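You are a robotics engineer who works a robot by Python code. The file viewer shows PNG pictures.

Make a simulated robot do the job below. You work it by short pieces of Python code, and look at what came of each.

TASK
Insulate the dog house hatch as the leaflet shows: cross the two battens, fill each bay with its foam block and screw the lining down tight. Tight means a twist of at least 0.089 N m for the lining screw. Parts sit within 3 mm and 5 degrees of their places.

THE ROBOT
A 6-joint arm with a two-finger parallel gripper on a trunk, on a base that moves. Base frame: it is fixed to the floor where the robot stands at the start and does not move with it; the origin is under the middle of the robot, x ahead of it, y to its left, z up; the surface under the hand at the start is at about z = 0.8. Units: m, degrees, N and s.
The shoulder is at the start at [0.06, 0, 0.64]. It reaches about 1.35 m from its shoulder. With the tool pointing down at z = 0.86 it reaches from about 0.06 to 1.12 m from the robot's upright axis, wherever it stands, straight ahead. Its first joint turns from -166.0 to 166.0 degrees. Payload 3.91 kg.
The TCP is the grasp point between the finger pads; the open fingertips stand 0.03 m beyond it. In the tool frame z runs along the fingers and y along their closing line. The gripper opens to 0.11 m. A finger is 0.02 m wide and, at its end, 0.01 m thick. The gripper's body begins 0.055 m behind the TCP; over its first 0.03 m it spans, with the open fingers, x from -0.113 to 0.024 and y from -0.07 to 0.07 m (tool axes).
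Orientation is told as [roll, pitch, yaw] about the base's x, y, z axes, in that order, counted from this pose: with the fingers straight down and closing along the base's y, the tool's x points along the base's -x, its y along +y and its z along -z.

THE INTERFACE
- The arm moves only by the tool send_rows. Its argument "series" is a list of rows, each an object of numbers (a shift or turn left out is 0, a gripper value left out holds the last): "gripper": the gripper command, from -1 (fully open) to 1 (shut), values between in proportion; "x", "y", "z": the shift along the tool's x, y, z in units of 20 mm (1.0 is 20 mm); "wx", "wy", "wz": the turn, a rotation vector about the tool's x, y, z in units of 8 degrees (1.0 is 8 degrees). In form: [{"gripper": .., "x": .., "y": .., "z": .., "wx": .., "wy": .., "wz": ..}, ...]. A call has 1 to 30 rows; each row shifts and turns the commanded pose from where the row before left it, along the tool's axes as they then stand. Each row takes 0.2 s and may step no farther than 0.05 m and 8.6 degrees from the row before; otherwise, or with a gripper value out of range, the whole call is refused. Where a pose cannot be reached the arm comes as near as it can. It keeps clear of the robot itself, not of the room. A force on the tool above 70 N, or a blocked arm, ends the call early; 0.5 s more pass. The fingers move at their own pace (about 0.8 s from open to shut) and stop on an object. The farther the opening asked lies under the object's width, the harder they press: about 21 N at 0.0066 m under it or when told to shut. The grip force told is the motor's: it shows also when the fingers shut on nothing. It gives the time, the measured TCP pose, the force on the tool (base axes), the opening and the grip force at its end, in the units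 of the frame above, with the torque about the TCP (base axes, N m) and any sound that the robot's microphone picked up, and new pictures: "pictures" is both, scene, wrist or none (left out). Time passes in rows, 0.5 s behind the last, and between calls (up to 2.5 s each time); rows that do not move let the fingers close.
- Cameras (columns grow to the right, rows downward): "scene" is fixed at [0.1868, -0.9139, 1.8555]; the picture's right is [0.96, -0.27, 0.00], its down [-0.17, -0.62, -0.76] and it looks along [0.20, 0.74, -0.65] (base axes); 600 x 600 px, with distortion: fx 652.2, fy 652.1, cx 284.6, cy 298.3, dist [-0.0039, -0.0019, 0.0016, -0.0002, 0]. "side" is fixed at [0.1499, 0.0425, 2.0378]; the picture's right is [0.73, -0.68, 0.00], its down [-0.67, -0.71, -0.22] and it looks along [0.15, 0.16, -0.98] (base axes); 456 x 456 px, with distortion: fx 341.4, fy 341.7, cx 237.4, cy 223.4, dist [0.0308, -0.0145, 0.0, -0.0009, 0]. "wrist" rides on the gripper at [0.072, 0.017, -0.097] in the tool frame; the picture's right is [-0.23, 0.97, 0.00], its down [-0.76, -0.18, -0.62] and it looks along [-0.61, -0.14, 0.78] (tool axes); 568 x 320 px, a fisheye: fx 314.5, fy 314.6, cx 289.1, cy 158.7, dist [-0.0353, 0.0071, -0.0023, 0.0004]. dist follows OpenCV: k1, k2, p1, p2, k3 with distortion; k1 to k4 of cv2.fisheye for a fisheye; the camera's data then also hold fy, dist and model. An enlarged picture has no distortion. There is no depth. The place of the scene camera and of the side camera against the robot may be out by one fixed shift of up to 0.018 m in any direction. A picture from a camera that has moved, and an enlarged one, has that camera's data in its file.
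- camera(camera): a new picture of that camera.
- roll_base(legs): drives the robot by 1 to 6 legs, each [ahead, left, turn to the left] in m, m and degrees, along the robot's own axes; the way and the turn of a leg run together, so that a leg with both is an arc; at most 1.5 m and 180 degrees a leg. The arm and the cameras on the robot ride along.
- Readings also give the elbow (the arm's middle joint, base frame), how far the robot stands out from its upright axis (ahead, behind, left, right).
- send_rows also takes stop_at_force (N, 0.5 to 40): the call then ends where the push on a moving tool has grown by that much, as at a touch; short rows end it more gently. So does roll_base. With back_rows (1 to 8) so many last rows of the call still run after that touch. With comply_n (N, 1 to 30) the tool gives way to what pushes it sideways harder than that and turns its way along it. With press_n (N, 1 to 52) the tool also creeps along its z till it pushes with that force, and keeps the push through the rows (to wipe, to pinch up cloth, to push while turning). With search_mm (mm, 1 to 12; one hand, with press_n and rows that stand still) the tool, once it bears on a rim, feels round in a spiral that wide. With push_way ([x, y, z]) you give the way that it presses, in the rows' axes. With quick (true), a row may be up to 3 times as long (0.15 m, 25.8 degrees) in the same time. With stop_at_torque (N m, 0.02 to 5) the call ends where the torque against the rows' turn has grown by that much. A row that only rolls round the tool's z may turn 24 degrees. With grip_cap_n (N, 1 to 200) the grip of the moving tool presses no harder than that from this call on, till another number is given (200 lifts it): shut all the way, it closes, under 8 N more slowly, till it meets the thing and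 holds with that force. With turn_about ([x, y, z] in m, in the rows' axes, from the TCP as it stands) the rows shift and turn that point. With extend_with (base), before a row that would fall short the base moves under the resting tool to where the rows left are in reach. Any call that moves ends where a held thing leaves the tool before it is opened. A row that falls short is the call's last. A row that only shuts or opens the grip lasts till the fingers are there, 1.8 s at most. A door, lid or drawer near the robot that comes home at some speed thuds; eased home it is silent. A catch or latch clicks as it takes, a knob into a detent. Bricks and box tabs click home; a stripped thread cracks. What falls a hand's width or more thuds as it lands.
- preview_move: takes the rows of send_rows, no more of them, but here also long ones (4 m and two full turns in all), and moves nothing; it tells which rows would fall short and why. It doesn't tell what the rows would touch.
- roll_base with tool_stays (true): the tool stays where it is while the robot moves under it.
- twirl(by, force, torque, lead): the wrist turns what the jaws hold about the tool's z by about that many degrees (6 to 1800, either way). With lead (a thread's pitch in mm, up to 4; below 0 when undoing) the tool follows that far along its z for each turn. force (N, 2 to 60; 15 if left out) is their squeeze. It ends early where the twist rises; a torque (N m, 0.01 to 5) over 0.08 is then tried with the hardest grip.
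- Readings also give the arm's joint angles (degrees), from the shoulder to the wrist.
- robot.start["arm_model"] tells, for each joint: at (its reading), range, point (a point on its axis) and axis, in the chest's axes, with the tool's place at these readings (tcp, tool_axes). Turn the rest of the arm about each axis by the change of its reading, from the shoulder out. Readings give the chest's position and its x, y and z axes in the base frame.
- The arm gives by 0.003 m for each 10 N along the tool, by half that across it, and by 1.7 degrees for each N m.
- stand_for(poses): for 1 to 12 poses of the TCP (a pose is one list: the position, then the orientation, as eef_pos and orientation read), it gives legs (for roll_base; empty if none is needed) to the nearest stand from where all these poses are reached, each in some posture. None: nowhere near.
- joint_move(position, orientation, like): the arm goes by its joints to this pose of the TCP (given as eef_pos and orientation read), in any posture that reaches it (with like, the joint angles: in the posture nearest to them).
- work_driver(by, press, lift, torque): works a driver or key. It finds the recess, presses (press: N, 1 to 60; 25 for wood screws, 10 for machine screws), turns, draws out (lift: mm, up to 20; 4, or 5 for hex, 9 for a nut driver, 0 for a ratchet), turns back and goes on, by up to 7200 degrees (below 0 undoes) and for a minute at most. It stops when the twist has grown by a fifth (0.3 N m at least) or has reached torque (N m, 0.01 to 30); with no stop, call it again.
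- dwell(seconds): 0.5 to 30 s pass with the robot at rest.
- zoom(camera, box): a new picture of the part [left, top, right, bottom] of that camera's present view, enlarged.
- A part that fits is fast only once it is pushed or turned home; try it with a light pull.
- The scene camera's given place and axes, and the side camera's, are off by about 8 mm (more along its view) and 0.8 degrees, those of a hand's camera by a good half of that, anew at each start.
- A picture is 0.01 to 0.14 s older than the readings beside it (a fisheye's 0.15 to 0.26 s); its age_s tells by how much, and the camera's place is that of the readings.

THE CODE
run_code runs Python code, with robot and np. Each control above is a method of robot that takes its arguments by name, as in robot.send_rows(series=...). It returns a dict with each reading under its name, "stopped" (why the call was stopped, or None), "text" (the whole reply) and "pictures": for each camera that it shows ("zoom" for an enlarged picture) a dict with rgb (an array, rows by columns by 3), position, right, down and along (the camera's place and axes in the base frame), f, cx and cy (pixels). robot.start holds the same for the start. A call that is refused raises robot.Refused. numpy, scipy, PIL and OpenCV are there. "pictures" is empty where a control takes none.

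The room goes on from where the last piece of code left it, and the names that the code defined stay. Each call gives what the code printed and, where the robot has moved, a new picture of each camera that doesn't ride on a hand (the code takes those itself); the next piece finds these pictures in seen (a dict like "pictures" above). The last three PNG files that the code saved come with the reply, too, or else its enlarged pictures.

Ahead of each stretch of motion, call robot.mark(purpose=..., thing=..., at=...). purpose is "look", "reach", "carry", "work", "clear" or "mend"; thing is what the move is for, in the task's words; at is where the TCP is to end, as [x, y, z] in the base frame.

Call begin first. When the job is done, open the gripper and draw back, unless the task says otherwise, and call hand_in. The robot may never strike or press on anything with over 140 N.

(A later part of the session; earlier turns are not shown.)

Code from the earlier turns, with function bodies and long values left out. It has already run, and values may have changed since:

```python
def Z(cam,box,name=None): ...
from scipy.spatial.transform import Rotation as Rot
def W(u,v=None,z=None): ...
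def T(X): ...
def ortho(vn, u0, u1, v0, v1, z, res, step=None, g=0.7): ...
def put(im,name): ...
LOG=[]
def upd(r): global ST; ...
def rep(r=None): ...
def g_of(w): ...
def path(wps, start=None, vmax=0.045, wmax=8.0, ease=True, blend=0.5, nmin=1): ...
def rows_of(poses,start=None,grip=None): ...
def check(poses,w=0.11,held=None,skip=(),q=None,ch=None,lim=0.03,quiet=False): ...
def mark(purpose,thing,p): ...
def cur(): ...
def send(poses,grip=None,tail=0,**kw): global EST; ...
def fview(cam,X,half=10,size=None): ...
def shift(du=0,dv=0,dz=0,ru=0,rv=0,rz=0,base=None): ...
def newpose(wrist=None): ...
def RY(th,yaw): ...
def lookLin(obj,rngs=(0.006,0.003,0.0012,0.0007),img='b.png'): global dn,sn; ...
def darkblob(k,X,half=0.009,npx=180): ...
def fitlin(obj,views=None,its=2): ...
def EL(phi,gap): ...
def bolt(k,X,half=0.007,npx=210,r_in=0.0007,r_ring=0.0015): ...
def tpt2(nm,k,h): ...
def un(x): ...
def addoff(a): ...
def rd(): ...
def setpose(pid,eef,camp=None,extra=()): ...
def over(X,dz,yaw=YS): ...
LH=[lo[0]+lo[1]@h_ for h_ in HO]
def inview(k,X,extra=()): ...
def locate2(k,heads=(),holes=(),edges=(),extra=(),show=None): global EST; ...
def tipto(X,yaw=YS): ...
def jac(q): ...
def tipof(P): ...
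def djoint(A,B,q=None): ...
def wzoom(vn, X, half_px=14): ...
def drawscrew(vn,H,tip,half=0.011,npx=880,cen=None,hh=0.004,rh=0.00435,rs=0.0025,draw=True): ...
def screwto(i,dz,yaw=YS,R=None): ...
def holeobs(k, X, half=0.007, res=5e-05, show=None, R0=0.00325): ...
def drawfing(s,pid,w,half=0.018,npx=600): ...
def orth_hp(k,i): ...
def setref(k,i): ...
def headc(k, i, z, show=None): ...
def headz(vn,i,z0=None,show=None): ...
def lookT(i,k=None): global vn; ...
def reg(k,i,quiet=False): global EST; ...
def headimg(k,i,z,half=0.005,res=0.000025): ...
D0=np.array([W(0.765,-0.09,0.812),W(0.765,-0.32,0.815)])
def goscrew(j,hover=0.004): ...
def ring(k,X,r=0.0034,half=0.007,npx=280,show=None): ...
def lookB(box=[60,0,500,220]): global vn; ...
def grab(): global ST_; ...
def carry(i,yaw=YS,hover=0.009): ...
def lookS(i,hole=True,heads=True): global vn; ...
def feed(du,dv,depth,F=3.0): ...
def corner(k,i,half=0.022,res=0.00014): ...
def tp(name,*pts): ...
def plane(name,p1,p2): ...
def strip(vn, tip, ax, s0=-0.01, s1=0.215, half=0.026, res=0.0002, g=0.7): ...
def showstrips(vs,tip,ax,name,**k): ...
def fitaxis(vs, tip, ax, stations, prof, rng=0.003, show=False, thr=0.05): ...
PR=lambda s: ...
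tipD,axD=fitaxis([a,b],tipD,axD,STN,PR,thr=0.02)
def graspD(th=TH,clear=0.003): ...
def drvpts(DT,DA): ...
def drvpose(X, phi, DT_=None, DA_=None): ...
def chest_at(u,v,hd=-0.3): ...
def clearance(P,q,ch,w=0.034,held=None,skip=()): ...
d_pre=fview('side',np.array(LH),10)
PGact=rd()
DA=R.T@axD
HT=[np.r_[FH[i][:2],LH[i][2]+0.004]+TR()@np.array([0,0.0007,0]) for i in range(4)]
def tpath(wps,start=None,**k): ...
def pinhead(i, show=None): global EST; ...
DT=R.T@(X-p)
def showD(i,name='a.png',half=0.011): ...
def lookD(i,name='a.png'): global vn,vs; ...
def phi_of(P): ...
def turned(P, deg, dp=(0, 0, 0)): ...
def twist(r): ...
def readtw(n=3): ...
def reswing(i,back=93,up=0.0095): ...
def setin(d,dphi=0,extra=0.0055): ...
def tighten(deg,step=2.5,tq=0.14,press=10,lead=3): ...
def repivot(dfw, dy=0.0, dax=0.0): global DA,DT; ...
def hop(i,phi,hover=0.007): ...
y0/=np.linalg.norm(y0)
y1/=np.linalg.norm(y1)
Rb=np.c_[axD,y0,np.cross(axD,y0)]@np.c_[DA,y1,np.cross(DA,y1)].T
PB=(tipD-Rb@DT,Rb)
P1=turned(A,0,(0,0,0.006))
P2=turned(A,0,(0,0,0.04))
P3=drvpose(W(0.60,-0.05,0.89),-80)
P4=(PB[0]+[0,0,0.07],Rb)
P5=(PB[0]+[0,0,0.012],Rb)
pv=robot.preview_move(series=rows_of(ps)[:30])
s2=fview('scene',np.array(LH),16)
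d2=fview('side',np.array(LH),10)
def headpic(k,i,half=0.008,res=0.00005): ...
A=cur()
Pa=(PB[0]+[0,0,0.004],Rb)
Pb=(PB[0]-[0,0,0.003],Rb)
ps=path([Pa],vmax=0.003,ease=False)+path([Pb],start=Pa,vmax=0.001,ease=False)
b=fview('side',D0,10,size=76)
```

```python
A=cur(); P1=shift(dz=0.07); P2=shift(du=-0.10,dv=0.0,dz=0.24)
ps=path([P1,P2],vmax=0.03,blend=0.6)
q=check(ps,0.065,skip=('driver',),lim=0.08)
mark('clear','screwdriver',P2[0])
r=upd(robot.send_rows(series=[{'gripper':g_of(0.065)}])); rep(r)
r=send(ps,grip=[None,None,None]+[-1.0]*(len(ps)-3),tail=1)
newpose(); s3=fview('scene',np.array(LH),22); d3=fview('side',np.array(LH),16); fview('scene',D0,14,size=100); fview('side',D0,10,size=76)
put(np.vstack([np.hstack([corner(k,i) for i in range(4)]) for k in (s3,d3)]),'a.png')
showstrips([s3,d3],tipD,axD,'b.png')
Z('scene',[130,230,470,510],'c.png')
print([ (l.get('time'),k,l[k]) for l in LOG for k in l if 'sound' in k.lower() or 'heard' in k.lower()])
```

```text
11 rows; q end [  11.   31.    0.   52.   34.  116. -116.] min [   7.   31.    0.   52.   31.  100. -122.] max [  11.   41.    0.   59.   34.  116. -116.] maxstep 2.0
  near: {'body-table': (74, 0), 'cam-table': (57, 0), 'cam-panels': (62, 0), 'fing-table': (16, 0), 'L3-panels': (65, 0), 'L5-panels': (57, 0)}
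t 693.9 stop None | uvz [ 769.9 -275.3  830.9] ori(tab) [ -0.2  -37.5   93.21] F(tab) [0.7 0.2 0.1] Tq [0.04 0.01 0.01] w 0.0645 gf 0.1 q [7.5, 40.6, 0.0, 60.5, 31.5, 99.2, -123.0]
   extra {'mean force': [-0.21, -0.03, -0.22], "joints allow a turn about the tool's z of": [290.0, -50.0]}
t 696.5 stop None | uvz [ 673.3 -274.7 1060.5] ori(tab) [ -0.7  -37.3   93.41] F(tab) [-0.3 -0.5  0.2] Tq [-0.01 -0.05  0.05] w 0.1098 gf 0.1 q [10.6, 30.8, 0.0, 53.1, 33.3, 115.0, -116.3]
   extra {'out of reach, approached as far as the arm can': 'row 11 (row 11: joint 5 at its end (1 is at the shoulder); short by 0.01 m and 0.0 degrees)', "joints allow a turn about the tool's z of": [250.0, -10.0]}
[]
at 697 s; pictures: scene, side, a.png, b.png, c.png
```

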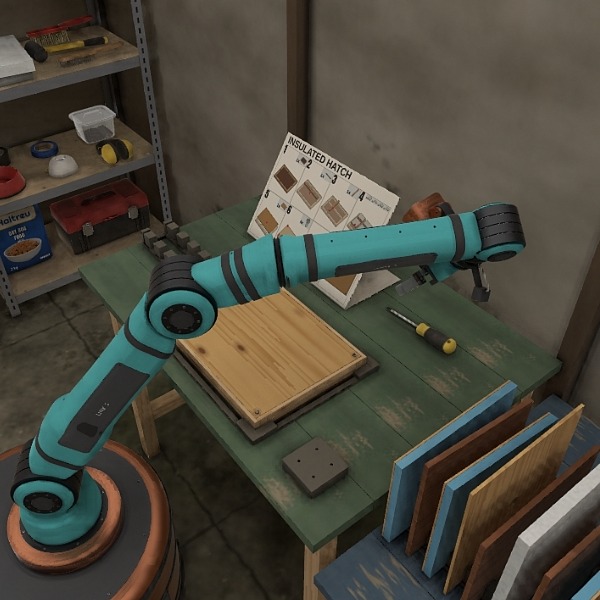

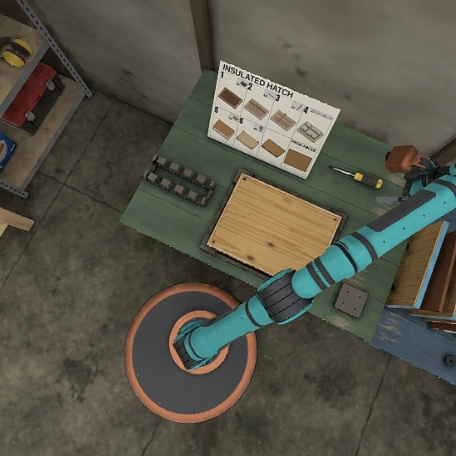

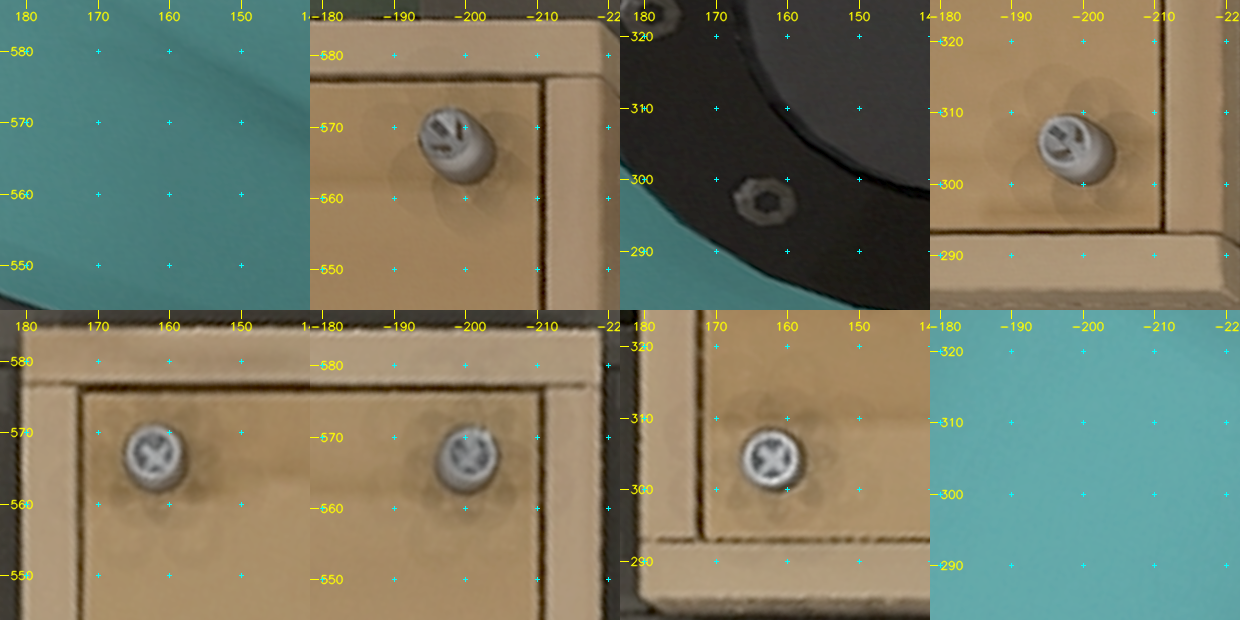

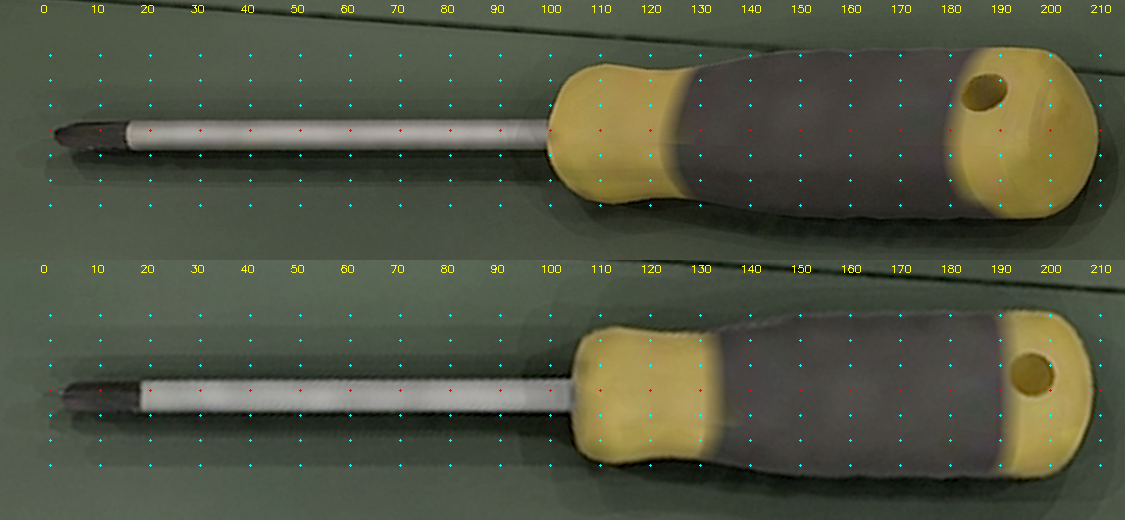

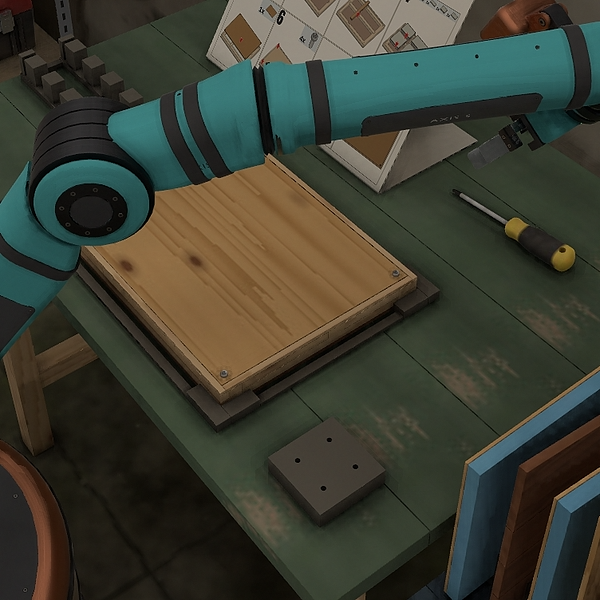

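```python
keys=set(k for l in LOG for k in l); print(sorted(k[:40] for k in keys))
import re
print([(l['time'],m) for l in LOG for m in re.findall(r'(?i)(crack\w*|thud\w*|click\w*|sound\w*|blocked|bump\w*)',l.get('text',''))])
print(max(np.linalg.norm(l['ft_force']) for l in LOG if 'ft_force' in l))
```

```text
['chest axes', 'chest position', 'eef_pos', 'elbow', 'finger_force', 'fingers rolled', 'ft_force', 'gripper_width', 'joint angles', "joints allow a turn about the tool's z o", 'mean force', 'orientation', 'out of reach, approached as far as the a', 'robot x, y, heading', 'stands out', 'stopped', 'stopped in row 10', 'stopped in row 11', 'stopped in row 13', 'stopped in row 14', 'stopped in row 15', 'stopped in row 16', 'stopped in row 23', 'stopped in row 26', 'stopped in row 27', 'stopped in row 4', 'stopped in row 5', 'stopped in row 6', 'stopped in row 7', 'strokes', 'text', 'time', 'wrist_torque']
[]
9.712878049270463
at 697 s; pictures: none, as the robot has not moved
```

Request:
hand_in()

```text
Handed in.
```

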